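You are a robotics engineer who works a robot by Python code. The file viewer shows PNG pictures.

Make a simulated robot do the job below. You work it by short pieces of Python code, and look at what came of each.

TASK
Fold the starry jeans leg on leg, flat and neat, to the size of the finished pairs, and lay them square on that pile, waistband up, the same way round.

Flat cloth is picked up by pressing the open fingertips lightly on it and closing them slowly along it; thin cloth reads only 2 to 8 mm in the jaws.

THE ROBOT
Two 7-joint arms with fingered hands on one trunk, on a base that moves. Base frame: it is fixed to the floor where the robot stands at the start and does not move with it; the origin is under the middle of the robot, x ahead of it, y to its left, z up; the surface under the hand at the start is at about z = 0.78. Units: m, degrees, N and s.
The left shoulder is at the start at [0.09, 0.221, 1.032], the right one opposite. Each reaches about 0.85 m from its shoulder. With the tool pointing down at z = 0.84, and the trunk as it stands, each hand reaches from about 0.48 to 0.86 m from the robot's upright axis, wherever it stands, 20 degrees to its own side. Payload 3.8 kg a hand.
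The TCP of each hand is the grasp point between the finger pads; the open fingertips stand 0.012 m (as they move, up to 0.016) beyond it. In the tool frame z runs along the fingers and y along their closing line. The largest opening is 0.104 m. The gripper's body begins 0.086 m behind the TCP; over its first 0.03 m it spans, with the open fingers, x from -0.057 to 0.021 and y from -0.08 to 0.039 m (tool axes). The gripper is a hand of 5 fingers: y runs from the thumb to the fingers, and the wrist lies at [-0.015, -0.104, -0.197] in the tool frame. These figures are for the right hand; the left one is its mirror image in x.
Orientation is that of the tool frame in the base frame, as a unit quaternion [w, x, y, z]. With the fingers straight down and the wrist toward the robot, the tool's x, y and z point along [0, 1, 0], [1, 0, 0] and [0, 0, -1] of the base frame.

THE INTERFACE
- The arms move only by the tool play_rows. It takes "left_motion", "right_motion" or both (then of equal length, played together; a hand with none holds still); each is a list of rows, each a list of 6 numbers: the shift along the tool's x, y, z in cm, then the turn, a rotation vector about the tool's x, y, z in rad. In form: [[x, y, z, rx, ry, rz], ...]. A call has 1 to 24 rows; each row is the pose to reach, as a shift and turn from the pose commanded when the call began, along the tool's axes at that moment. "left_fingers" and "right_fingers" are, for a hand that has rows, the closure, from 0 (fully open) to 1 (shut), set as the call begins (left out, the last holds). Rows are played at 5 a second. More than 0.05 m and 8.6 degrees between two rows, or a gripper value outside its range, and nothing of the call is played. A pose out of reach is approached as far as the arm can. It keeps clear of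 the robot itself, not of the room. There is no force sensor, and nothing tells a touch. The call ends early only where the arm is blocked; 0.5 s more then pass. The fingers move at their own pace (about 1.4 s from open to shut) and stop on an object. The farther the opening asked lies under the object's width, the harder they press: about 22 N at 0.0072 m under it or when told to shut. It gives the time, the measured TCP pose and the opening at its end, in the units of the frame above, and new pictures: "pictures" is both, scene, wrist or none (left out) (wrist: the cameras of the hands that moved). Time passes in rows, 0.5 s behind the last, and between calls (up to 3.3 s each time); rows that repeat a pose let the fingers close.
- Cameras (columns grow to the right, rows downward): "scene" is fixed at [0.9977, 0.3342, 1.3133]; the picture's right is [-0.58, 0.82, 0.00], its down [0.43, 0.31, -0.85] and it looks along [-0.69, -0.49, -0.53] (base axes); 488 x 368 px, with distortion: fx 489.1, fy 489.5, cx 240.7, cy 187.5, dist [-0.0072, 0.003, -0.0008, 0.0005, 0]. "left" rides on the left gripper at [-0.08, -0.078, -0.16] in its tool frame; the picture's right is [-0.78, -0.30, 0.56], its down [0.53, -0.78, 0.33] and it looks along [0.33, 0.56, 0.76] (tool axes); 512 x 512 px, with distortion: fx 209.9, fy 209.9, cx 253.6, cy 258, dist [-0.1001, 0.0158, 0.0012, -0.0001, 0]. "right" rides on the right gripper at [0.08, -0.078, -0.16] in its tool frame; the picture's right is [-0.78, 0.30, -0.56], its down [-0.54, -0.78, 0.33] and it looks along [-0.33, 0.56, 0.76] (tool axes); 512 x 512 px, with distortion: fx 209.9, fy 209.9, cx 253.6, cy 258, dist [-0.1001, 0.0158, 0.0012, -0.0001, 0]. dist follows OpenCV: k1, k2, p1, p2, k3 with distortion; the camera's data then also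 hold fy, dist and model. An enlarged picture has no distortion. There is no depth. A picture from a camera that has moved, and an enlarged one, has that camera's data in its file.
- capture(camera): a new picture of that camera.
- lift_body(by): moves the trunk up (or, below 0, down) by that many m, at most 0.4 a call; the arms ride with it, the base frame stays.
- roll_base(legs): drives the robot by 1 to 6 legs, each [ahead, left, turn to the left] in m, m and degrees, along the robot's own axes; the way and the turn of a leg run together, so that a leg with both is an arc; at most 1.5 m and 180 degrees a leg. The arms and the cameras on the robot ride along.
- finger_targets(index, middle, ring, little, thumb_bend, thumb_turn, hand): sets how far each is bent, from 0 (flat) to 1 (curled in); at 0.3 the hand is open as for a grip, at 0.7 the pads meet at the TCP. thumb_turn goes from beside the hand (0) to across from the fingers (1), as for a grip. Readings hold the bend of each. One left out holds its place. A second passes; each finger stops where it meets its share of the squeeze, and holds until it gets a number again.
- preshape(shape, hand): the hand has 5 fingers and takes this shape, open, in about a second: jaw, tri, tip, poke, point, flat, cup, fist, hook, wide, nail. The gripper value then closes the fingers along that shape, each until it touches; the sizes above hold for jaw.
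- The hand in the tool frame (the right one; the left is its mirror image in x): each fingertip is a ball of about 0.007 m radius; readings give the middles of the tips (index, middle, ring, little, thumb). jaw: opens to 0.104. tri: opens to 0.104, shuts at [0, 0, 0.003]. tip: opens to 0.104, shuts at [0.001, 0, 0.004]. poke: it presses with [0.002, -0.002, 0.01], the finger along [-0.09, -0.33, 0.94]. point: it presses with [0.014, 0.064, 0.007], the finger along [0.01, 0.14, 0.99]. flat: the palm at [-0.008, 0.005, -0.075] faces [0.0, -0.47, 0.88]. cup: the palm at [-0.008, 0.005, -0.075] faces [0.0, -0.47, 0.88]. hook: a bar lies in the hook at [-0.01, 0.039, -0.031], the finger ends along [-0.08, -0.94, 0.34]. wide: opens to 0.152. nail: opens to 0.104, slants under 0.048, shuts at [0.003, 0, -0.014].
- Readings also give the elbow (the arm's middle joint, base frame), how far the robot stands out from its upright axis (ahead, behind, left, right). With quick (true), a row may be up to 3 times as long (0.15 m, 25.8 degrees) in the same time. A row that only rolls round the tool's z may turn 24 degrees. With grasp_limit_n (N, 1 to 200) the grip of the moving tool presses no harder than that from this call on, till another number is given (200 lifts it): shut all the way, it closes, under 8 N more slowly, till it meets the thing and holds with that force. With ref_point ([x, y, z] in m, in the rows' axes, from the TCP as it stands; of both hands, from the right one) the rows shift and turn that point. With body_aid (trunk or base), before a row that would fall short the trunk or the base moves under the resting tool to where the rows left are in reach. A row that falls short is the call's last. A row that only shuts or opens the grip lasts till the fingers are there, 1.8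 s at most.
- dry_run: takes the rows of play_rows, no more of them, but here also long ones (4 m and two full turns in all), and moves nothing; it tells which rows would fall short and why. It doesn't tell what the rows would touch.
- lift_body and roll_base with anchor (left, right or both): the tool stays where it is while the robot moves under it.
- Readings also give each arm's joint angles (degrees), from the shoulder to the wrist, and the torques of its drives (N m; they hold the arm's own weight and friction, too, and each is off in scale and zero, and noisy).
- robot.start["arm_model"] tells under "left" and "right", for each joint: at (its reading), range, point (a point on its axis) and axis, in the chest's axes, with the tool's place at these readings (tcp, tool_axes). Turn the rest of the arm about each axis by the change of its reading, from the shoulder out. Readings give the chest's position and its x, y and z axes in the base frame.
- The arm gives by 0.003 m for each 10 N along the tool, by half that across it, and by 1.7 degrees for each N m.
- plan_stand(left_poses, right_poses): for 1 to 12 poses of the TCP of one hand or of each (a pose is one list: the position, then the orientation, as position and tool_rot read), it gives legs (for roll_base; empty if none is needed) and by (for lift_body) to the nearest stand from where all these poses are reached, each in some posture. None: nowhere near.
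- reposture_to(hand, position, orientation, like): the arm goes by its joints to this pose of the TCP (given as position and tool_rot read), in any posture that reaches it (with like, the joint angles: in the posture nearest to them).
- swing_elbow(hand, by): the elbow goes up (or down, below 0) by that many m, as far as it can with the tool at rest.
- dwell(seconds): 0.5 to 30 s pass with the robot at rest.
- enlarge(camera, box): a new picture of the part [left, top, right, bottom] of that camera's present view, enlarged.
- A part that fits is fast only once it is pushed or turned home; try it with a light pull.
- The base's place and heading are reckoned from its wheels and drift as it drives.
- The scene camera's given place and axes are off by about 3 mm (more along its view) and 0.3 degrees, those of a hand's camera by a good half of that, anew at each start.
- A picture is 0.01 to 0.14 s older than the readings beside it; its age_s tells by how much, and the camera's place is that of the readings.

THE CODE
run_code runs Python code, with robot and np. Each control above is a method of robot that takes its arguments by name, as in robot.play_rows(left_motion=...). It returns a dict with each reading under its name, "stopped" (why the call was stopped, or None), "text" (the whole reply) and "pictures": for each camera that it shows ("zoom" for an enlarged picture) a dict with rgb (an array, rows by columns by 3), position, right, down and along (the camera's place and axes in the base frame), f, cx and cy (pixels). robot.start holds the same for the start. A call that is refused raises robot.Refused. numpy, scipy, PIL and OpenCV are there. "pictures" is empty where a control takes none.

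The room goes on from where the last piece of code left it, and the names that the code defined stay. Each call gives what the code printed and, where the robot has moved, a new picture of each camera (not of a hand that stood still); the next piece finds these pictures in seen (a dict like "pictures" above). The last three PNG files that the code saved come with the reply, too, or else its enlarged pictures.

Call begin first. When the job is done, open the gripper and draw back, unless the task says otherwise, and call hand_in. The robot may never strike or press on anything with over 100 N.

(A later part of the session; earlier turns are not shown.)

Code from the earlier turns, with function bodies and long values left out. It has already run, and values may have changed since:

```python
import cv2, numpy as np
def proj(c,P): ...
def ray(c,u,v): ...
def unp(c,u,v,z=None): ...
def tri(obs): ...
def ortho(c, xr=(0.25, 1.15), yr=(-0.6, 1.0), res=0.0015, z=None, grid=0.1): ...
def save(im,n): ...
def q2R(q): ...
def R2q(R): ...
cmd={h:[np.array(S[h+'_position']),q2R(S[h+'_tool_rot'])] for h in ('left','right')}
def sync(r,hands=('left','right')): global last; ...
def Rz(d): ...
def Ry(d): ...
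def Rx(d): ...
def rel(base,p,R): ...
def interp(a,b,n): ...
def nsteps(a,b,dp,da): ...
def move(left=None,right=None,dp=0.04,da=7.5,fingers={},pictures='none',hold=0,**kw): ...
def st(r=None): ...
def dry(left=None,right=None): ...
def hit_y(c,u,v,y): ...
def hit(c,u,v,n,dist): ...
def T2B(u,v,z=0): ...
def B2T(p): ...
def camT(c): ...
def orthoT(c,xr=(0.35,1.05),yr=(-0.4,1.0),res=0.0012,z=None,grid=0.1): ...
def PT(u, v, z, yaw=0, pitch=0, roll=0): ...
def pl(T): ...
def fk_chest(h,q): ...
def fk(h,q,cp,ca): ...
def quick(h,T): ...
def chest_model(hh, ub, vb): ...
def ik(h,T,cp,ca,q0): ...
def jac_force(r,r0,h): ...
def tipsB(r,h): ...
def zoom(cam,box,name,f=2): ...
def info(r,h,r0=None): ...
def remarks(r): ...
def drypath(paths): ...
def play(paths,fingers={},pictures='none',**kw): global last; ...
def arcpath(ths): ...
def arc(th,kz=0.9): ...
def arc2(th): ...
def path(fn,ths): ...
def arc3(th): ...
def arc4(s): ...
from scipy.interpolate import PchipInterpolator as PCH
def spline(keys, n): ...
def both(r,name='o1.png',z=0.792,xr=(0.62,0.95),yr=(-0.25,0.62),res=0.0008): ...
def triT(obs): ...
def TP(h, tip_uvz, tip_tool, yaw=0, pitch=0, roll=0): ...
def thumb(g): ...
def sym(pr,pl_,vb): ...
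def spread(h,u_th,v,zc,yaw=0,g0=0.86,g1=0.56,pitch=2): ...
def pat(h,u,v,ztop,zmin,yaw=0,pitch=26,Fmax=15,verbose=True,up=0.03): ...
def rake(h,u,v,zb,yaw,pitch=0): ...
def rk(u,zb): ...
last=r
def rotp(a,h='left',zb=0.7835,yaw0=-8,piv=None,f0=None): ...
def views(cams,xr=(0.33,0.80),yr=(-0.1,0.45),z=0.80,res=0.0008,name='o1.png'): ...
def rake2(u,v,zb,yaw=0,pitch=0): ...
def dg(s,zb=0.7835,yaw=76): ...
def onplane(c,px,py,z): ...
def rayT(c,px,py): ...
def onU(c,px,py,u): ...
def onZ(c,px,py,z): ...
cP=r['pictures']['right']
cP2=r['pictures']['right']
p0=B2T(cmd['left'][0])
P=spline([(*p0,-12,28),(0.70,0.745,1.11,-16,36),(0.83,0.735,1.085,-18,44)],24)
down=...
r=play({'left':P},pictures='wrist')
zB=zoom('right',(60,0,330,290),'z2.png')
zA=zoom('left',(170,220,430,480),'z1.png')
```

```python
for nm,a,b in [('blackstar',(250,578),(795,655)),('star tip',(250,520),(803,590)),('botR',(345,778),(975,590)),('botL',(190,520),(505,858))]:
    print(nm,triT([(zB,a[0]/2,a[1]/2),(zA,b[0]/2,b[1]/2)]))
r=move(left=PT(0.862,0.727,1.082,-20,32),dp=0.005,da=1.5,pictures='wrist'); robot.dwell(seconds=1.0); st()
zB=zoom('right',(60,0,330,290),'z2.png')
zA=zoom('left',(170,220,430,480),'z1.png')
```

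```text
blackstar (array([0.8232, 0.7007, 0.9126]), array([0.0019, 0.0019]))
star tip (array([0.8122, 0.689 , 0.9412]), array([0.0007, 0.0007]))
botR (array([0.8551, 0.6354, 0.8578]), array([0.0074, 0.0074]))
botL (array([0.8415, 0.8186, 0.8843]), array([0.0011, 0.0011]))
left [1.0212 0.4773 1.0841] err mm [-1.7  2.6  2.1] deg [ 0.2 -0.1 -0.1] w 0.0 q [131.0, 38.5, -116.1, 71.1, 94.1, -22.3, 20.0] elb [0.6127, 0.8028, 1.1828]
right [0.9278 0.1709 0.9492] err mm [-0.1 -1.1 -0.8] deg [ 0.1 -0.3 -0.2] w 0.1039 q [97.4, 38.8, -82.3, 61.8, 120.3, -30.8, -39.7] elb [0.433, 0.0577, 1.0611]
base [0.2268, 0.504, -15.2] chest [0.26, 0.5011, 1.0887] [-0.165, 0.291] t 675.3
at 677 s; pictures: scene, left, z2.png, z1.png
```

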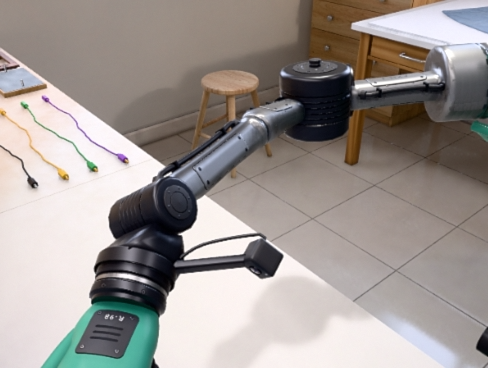

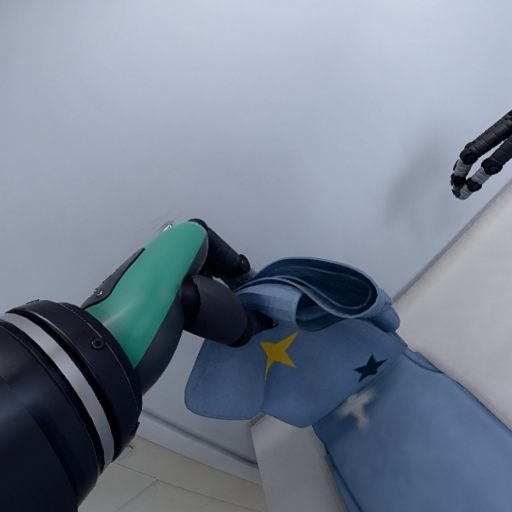

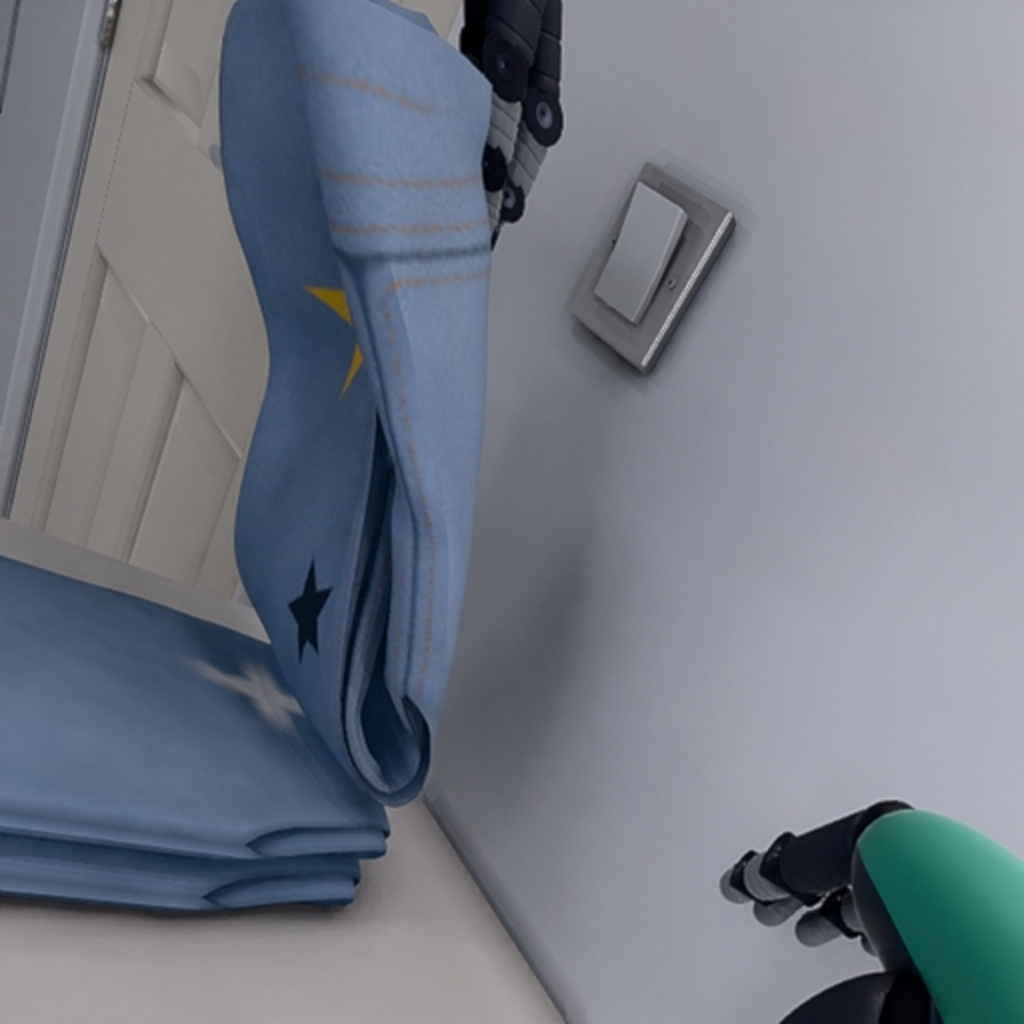

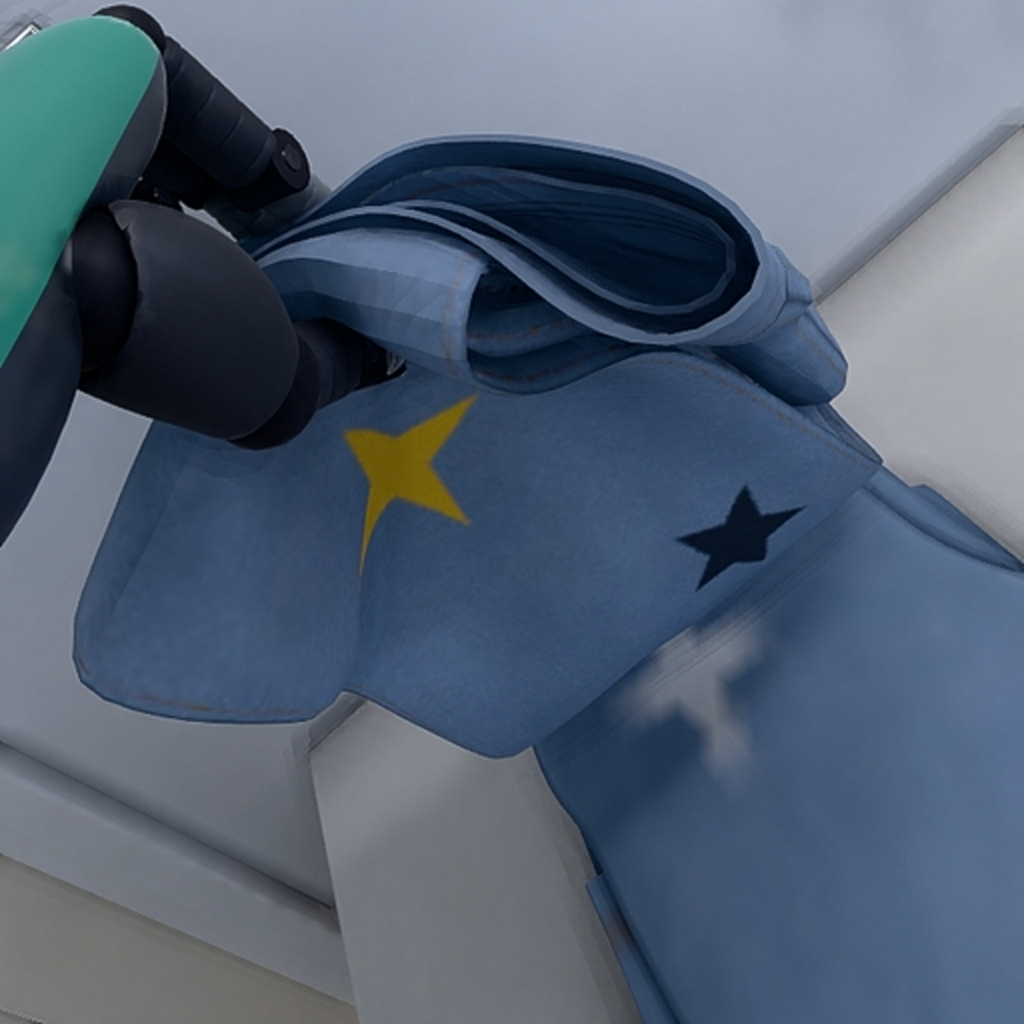

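```python
for nm,a,b in [('blackstar',(309,610),(738,540)),('star tip',(313,560),(747,486)),('botR',(375,797),(880,463)),('botL',(238,560),(500,756))]:
    print(nm,triT([(zB,a[0]/2,a[1]/2),(zA,b[0]/2,b[1]/2)]))
T1=PT(0.895,0.724,1.085,-20,20)
drypath({'left':[list(T1)]})
r=move(left=T1,dp=0.005,da=1.5,pictures='wrist'); robot.dwell(seconds=1.0); st()
zB=zoom('right',(60,0,330,290),'z2.png')
zA=zoom('left',(170,220,430,480),'z1.png')
```

```text
blackstar (array([0.849 , 0.6955, 0.9121]), array([0.0009, 0.0009]))
star tip (array([0.8388, 0.6833, 0.9408]), array([0.0034, 0.0034]))
botR (array([0.8743, 0.6308, 0.8552]), array([0.0029, 0.0029]))
botL (array([0.8685, 0.8188, 0.8737]), array([0.0023, 0.0023]))
['every row is in reach']
left [1.0526 0.4637 1.0871] err mm [-1.3  0.6  2.1] deg [ 0.  -0.3  0.1] w 0.0 q [122.5, 21.3, -103.9, 37.8, 111.3, -43.7, -6.1] elb [0.6327, 0.7114, 1.1681]
right [0.9278 0.1706 0.9491] err mm [-0.1 -1.4 -0.9] deg [ 0.1 -0.3 -0.2] w 0.1039 q [97.4, 38.8, -82.3, 61.8, 120.3, -30.8, -39.7] elb [0.433, 0.0577, 1.0611]
base [0.2268, 0.504, -15.2] chest [0.2601, 0.5009, 1.0887] [-0.165, 0.291] t 680.7
at 682 s; pictures: scene, left, z2.png, z1.png
```

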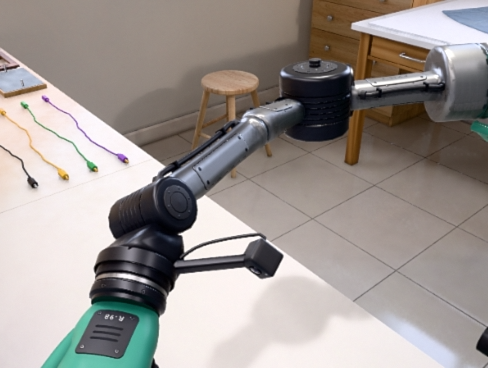

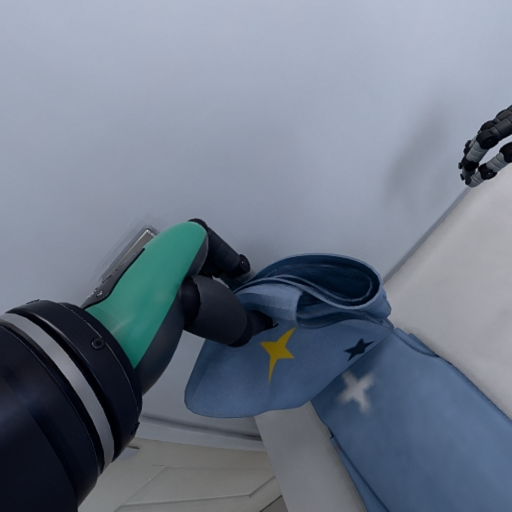

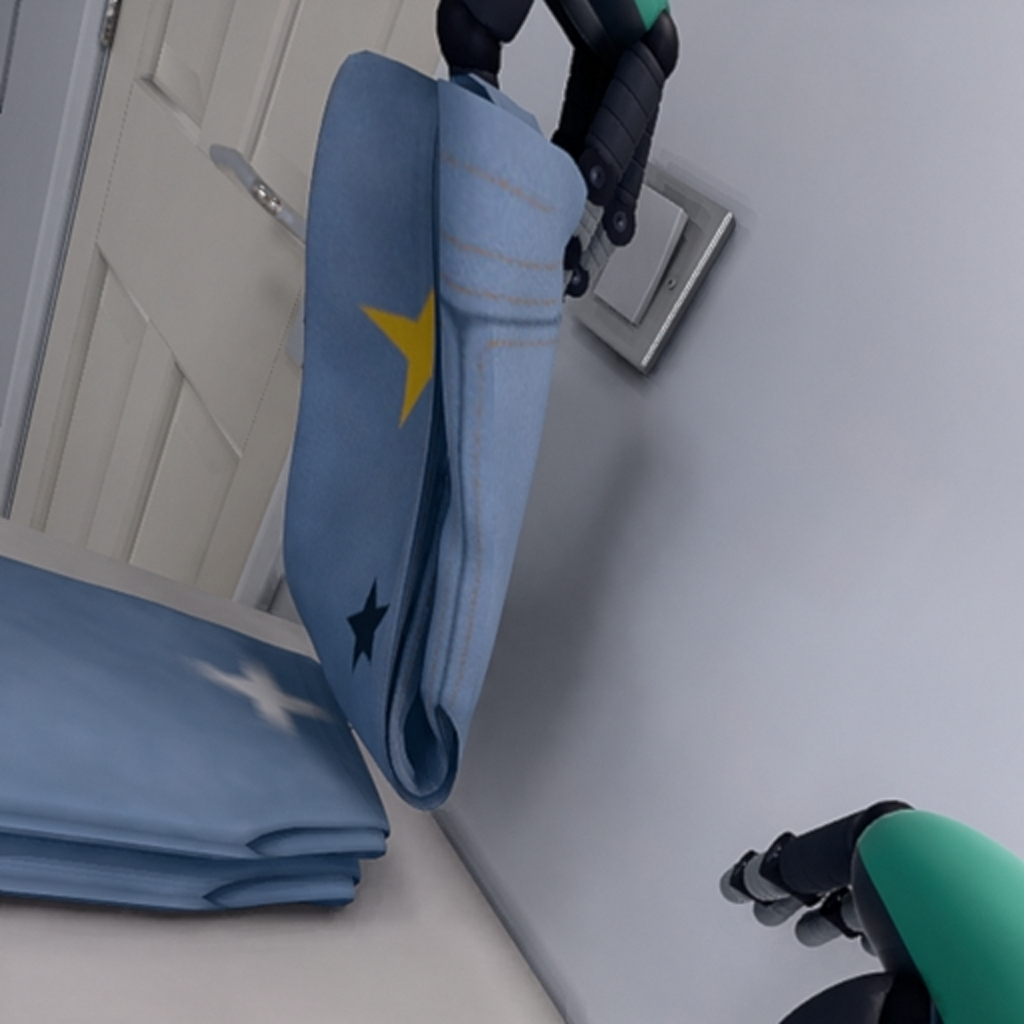

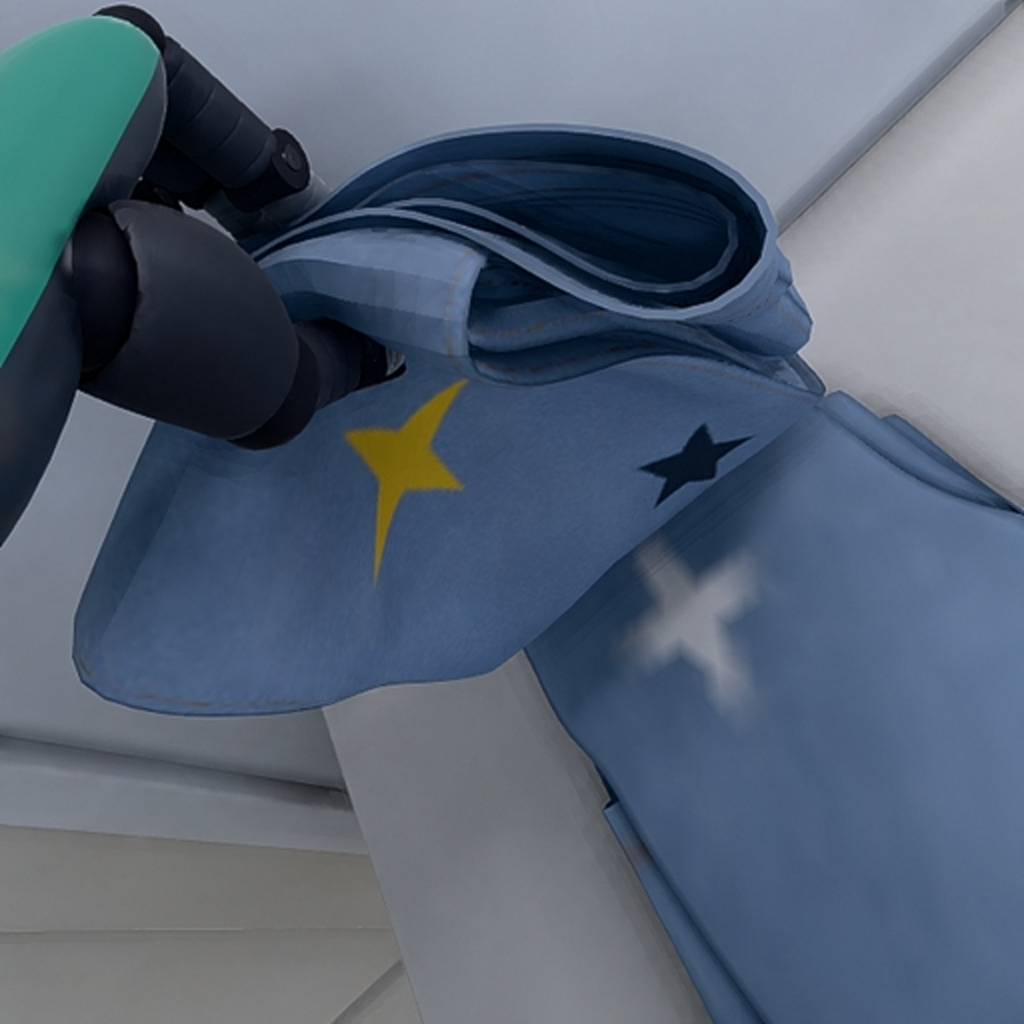

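```python
for nm,a,b in [('blackstar',(366,622),(694,462)),('star tip',(374,579),(705,424)),('botR',(415,804),(824,394)),('botL',(286,565),(495,668)),('pile FR top',(390,832),(829,415))]:
    print(nm,triT([(zB,a[0]/2,a[1]/2),(zA,b[0]/2,b[1]/2)]))
for z in (0.85,0.86): print(z,onplane(zA,824/2,394/2,z),onplane(zA,495/2,668/2,z),onplane(zA,650/2,540/2,z))
```

```text
blackstar (array([0.8746, 0.6952, 0.917 ]), array([0.0011, 0.0011]))
star tip (array([0.8659, 0.684 , 0.9438]), array([0.0039, 0.0039]))
botR (array([0.8941, 0.6325, 0.8538]), array([0.0062, 0.0062]))
botL (array([0.8871, 0.8151, 0.8829]), array([0.0004, 0.0004]))
pile FR top (array([0.8947, 0.6359, 0.8294]), array([0.0042, 0.0042]))
0.85 [0.8896 0.6347 0.85  ] [0.9009 0.8275 0.85  ] [0.8951 0.734  0.85  ]
0.86 [0.8855 0.6363 0.86  ] [0.8966 0.8237 0.86  ] [0.8909 0.7329 0.86  ]
at 682 s; pictures: none, as the robot has not moved
```

```python
PIN=np.array([0.0,-0.0105,0.004])
def pinP(u,z,yaw,pitch,dv=0): return list(TP('left',(u,0.7205+(0.912-u)*0.118+dv,z),PIN,yaw,pitch))
def pinpath(keys,n):
    K=np.array(keys,float); f=PCH(np.linspace(0,1,len(K)),K,axis=0)
    return [pinP(*k) for k in f(np.linspace(0,1,n+1)[1:])]
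print(B2T(cmd['left'][0]+cmd['left'][1].apply(PIN)))
A=pinP(0.900,1.068,-24,20,0.003); B=pinP(0.897,1.046,-24,19,0.003)
P=pinpath([(0.897,1.046,-24,19,0.003),(0.859,1.037,-22.5,19,0.002),(0.808,1.013,-19,25,0),(0.765,0.979,-15,35,0)],24)
drypath({'left':[A,B]+P[1::2]})
move(left=A,dp=0.004,da=1.0); robot.dwell(seconds=0.5)
move(left=B,dp=0.004,da=1.0)
zB0=zoom('right',(60,0,330,290),'z3.png')
r=play({'left':P},pictures='wrist'); st()
zB=zoom('right',(0,40,250,290),'z2.png')
zA=zoom('left',(170,220,512,512),'z1.png')
```

```text
[0.88701384 0.72690672 1.07765002]
['every row is in reach']
left [0.9353 0.5089 0.9898] err mm [-2.3  1.4  1.5] deg [ 0.2 -0.1 -0.1] w 0.0 q [123.1, 58.1, -112.8, 104.9, 32.2, -30.1, 73.4] elb [0.5792, 0.8868, 1.1308]
right [0.9277 0.1707 0.9491] err mm [-0.2 -1.3 -0.9] deg [ 0.1 -0.3 -0.2] w 0.1039 q [97.1, 38.6, -82.2, 61.6, 120.4, -30.8, -40.0] elb [0.4325, 0.0601, 1.0577]
base [0.2268, 0.504, -15.2] chest [0.2593, 0.5024, 1.0888] [-0.165, 0.291] t 691.7
at 692 s; pictures: scene, left, z3.png, z2.png, z1.png
```

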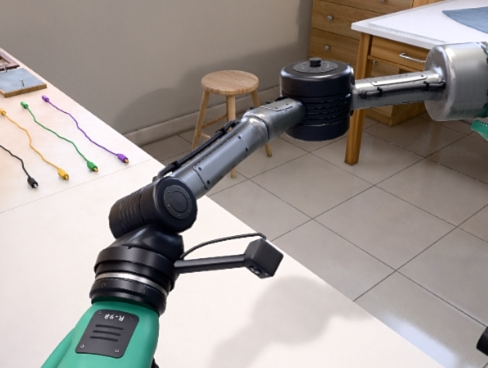

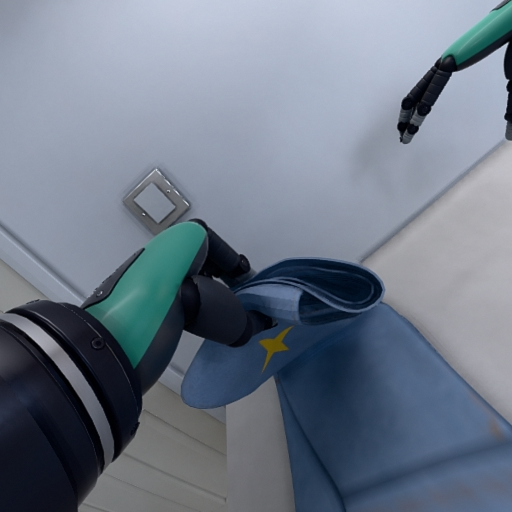

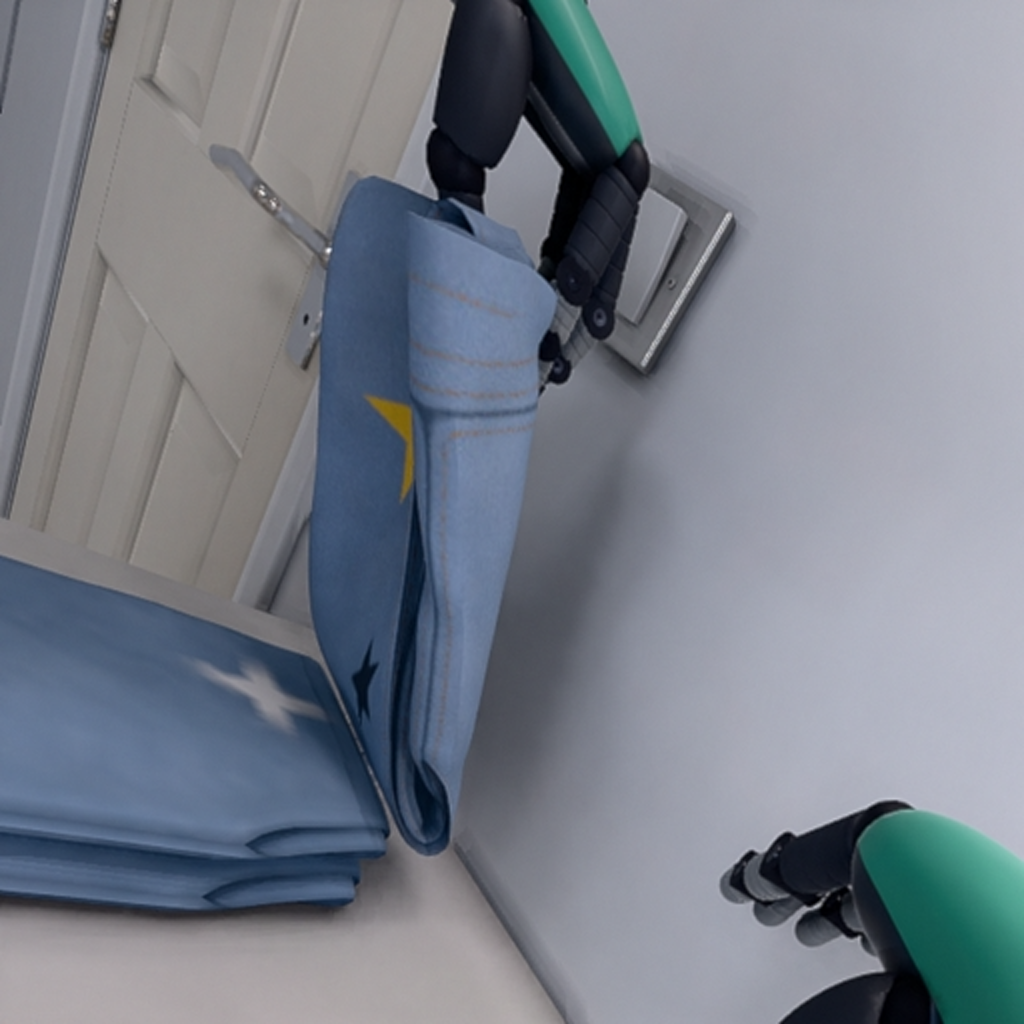

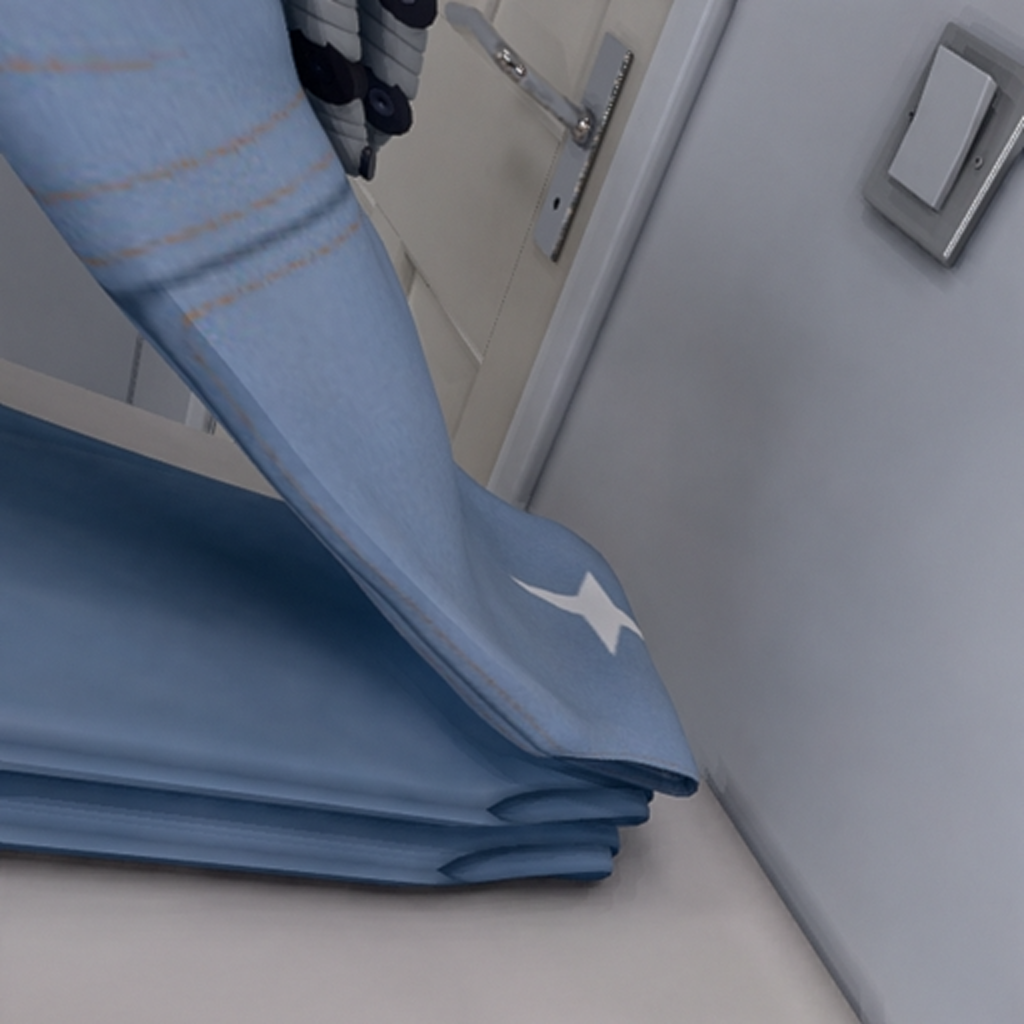

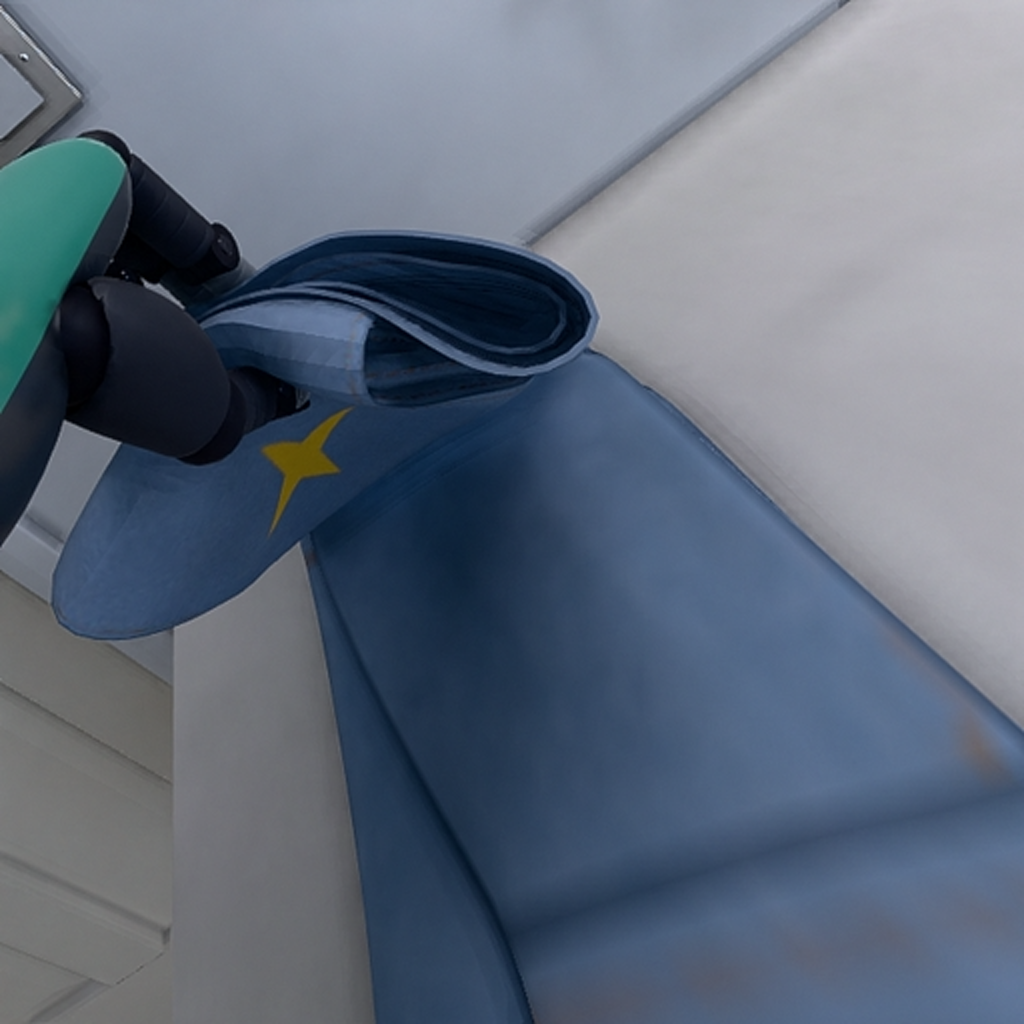

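```python
P=pinpath([(0.765,0.979,-15,35,0),(0.733,0.9375,-11,46,0),(0.712,0.895,-8,55,0),(0.706,0.868,-7,60,0)],24)
drypath({'left':P})
r=play({'left':P},pictures='wrist'); st(); info(r,'left')
zB=zoom('right',(0,100,200,300),'z2.png')
zA=zoom('left',(170,200,480,480),'z1.png')
r=move(right=PT(0.80,0.50,1.04,yaw=30,pitch=5),dp=0.03,pictures='wrist')
r=move(right=PT(0.80,0.59,1.0,yaw=30,pitch=0),dp=0.02,pictures='wrist')
save(orthoT(r['pictures']['right'],xr=(0.55,1.02),yr=(0.52,0.98),res=0.0005,z=0.845,grid=0.05),'o1.png')
```

```text
['every row is in reach']
left [0.8768 0.5338 0.8828] err mm [-1.9  1.6  3.7] deg [-0.   0.1 -0.2] w 0.0 q [86.8, 64.0, -105.6, 116.3, -46.0, -57.7, 122.9] elb [0.5605, 0.9095, 1.0311]
right [0.9258 0.1722 0.95  ] err mm [-2.1  0.2  0. ] deg [ 0.1 -0.3 -0.2] w 0.1039 q [97.6, 38.9, -82.4, 62.0, 120.2, -30.9, -39.5] elb [0.4324, 0.0599, 1.0594]
base [0.2268, 0.504, -15.2] chest [0.2598, 0.5016, 1.0877] [-0.165, 0.291] t 697.0
left T=[0.7055 0.7456 0.8828] err=[-2.3  1.   3.7] w=0.0000 bend=[0.69, 0.71, 0.71, 0.72, 0.63, 1.0] tipz=[0.8762 0.874  0.8757 0.8834 0.8553]
at 700 s; pictures: scene, right, left, z2.png, z1.png, o1.png
```

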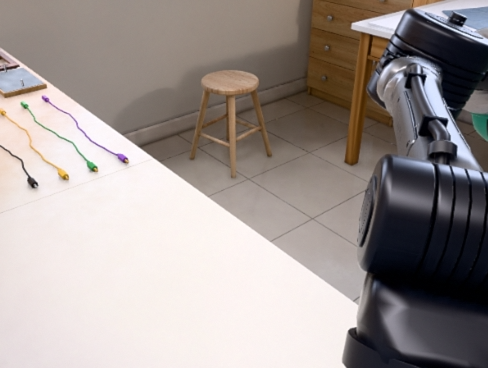

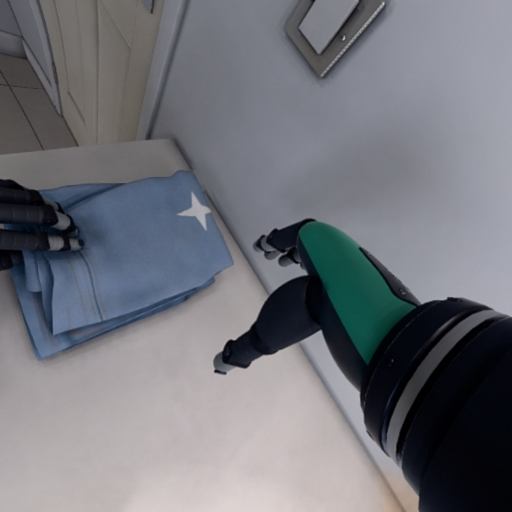

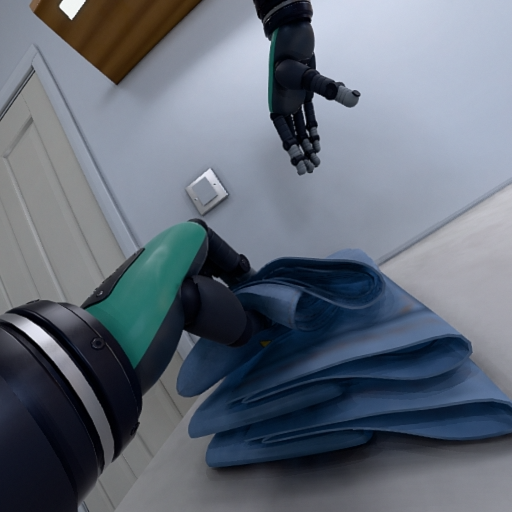

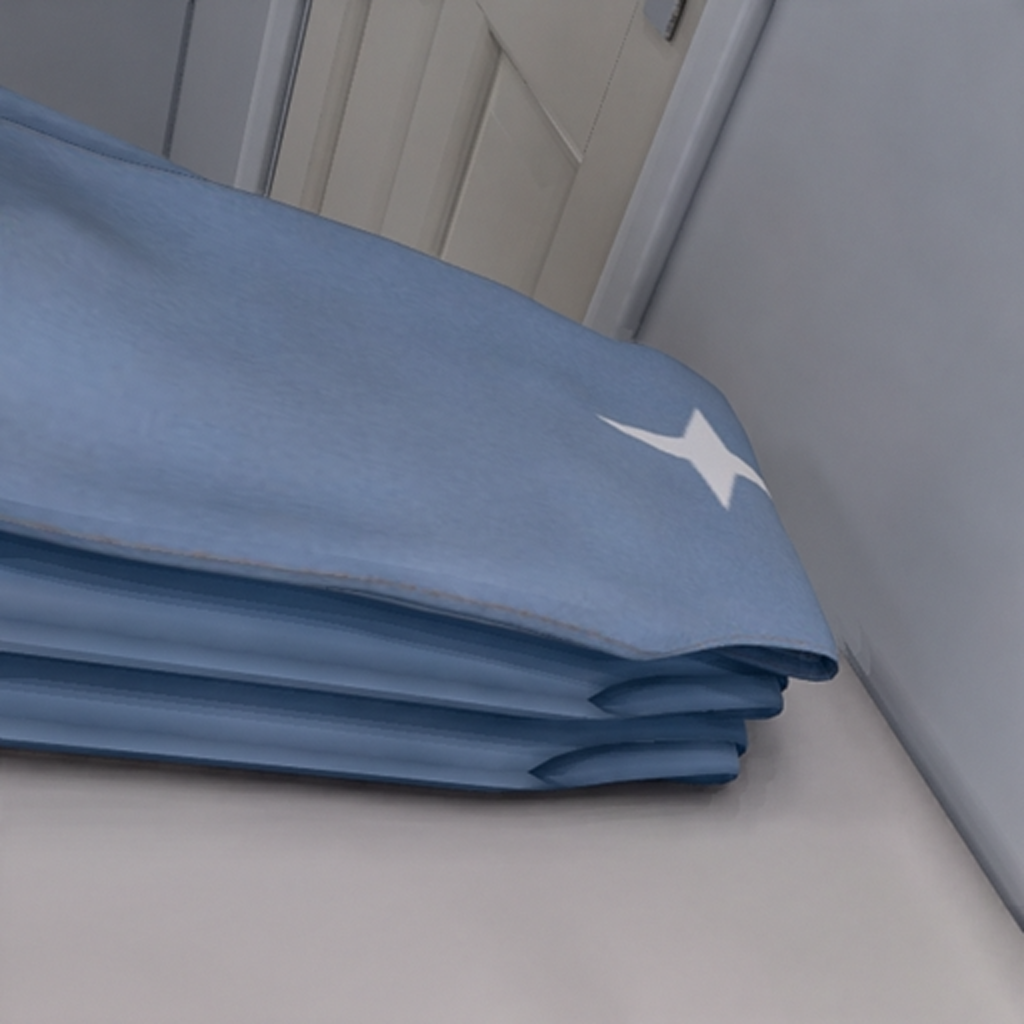

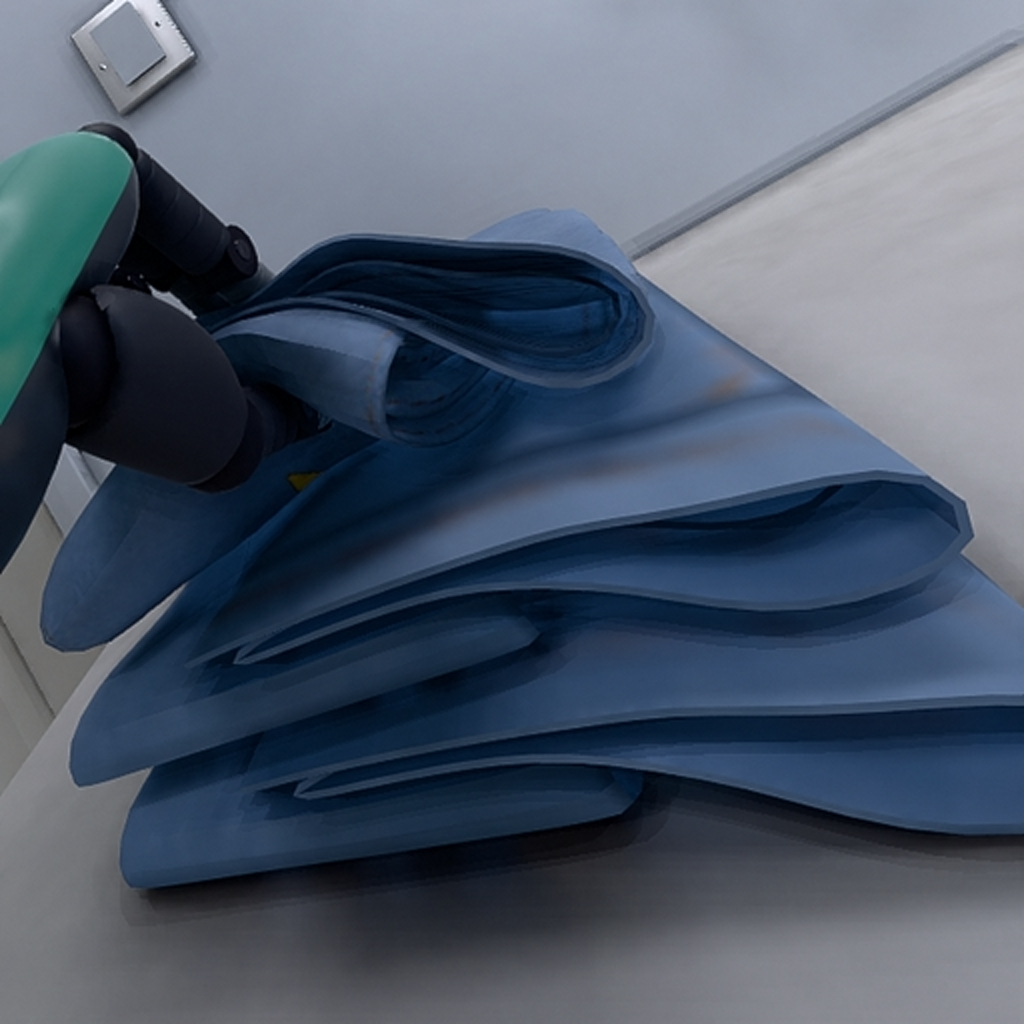

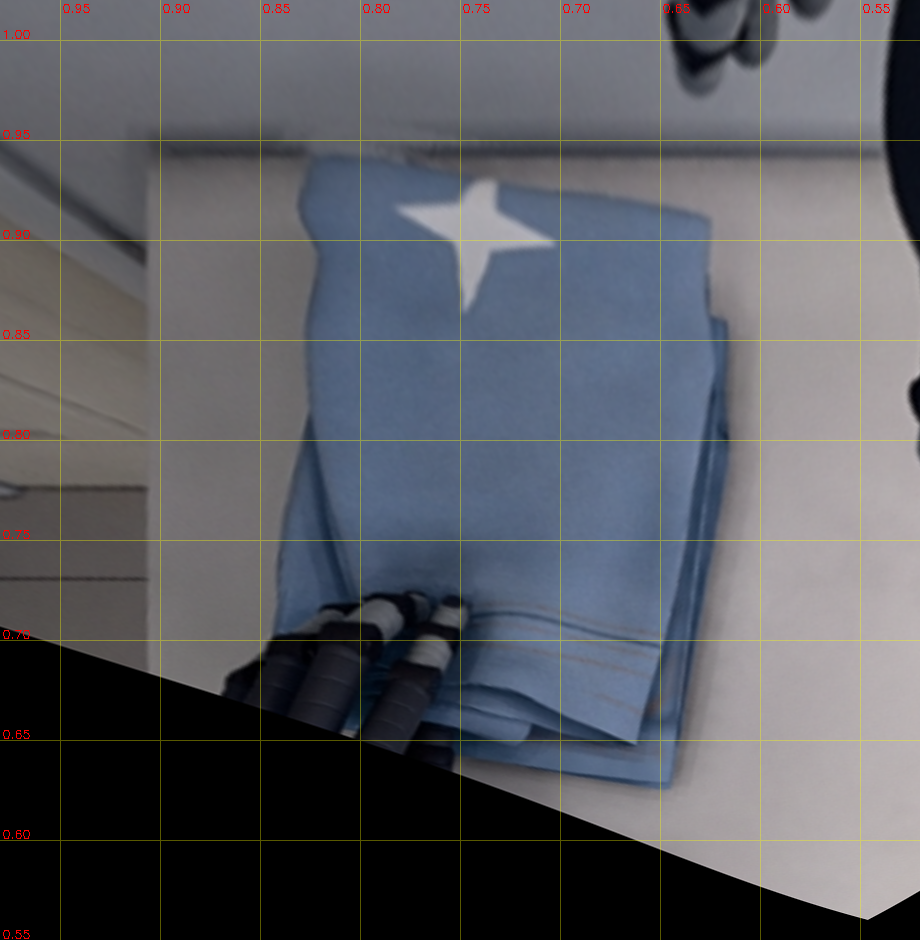

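```python
r0=last
r=move(left=pinP(0.703,0.853,-7,62,-0.001),dp=0.003); info(r,'left',r0)
r=move(left=pinP(0.687,0.852,-7,62,-0.002),dp=0.002,pictures='wrist'); info(r,'left',r0)
c=robot.capture(camera='right')['pictures']['right']
save(orthoT(c,xr=(0.55,1.02),yr=(0.52,0.98),res=0.0005,z=0.842,grid=0.05),'o1.png')
zA=zoom('left',(170,200,480,480),'z1.png')
zB=zoom('right',(0,150,260,380),'z2.png')
```

```text
left T=[0.7017 0.7451 0.8679] err=[-2.7  1.1  3.8] w=0.0000 bend=[0.69, 0.71, 0.71, 0.72, 0.63, 1.0] tipz=[0.8614 0.861  0.861  0.8683 0.8402] F=[-1.3  0.6  1.7]
left T=[0.6873 0.7462 0.8656] err=[-1.   1.3  2.5] w=0.0000 bend=[0.69, 0.7, 0.71, 0.72, 0.63, 1.0] tipz=[0.8591 0.8587 0.8598 0.866  0.8379] F=[ 9.  -1.9 -0.6]
at 704 s; pictures: scene, left, o1.png, z1.png, z2.png
```

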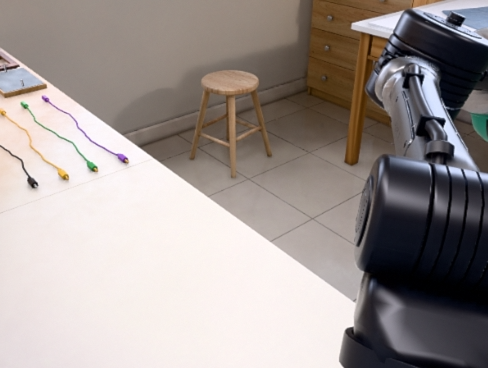

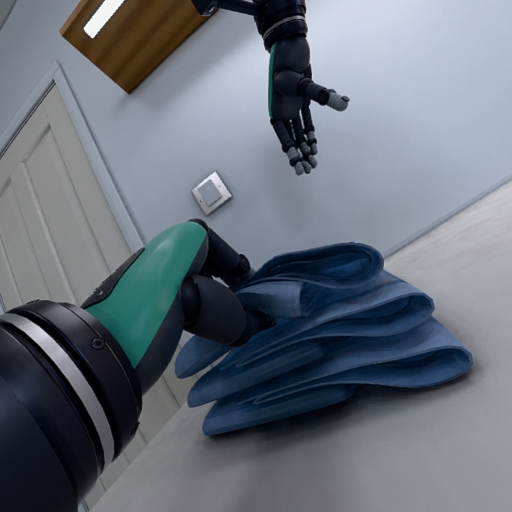

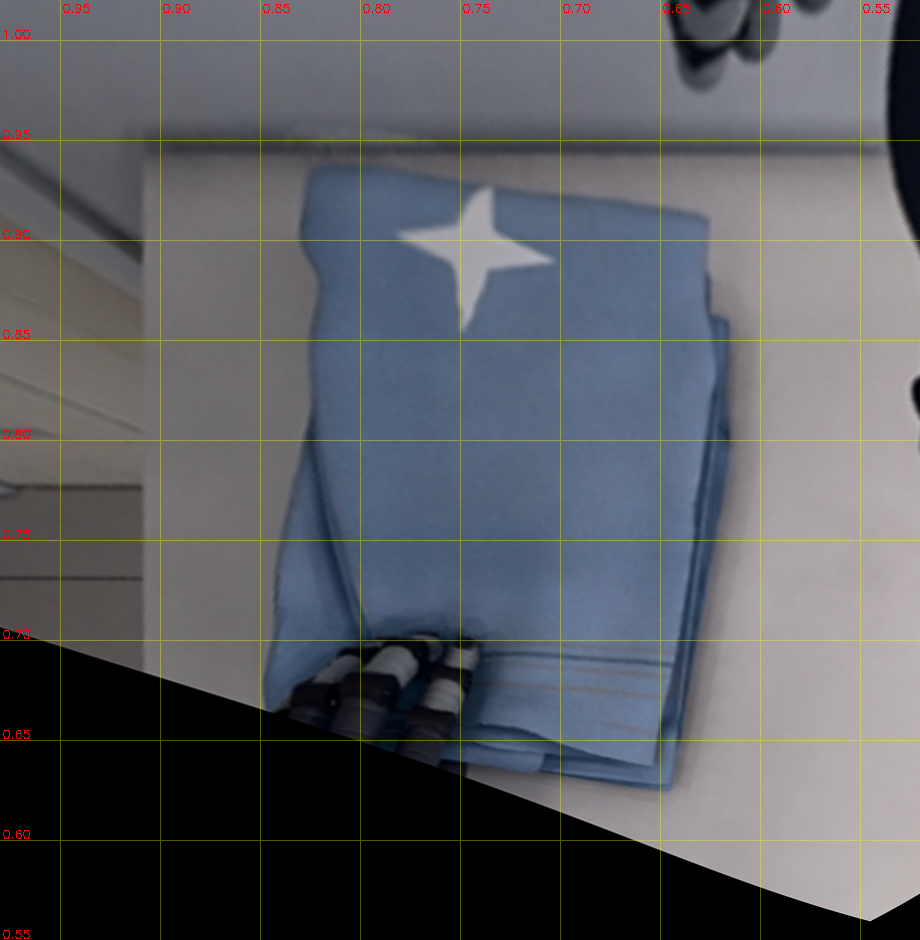

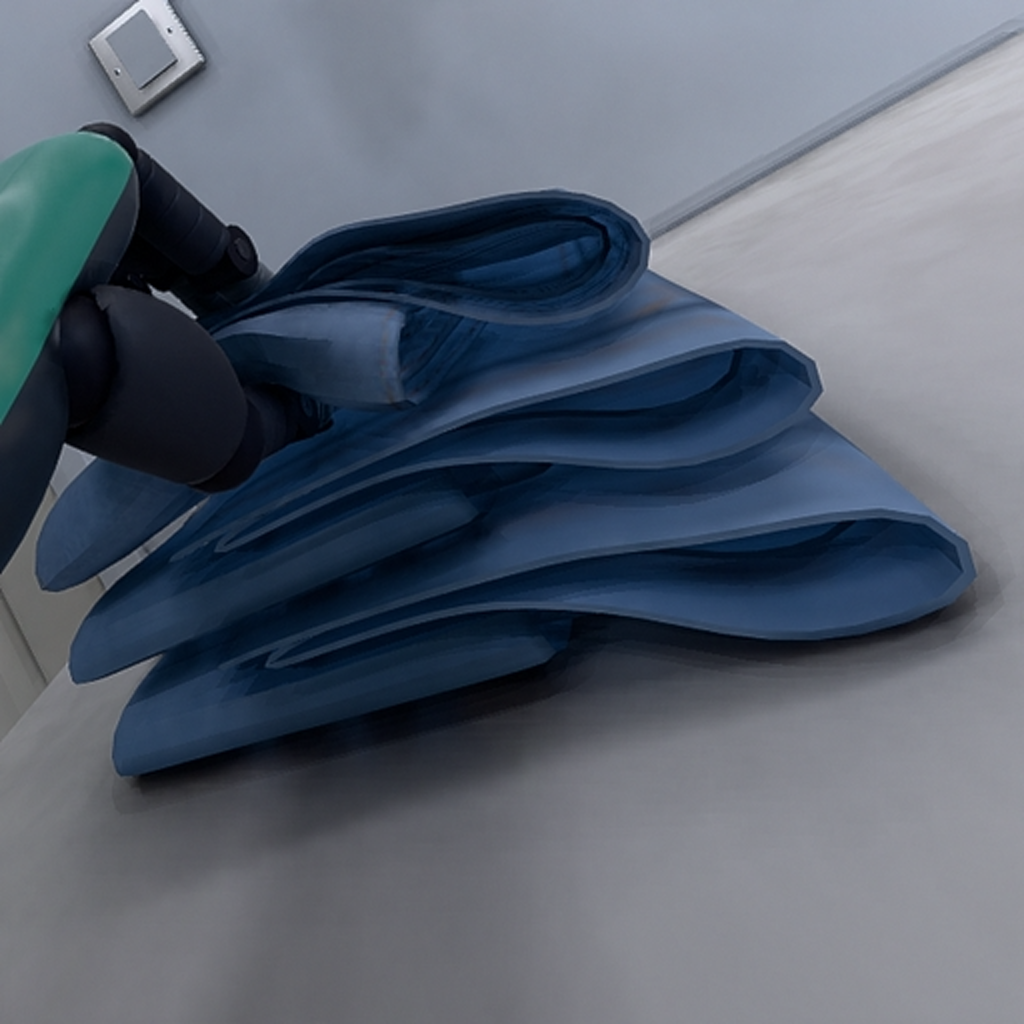

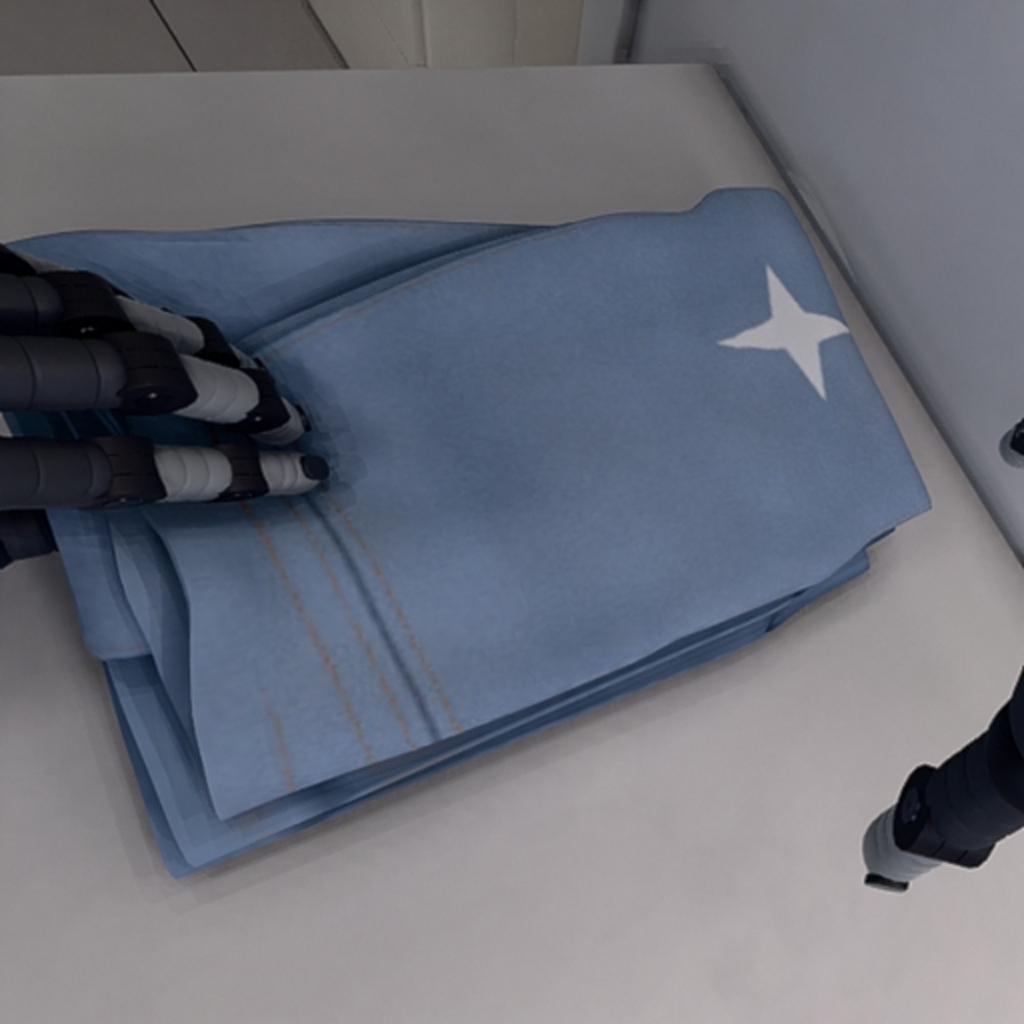

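```python
r=move(left=pinP(0.680,0.851,-7,62,-0.003),dp=0.0015,pictures='wrist'); info(r,'left',r0)
c=robot.capture(camera='right')['pictures']['right']
save(orthoT(c,xr=(0.55,1.02),yr=(0.52,0.98),res=0.0005,z=0.838,grid=0.05),'o1.png')
zA=zoom('left',(170,200,480,480),'z1.png')
```

```text
left T=[0.681  0.7469 0.8633] err=[-0.4  2.2  1.2] w=0.0000 bend=[0.69, 0.7, 0.71, 0.72, 0.63, 1.0] tipz=[0.8568 0.8564 0.8574 0.8637 0.8356] F=[10.8 -1.9 -0.9]
at 705 s; pictures: scene, left, o1.png, z1.png
```

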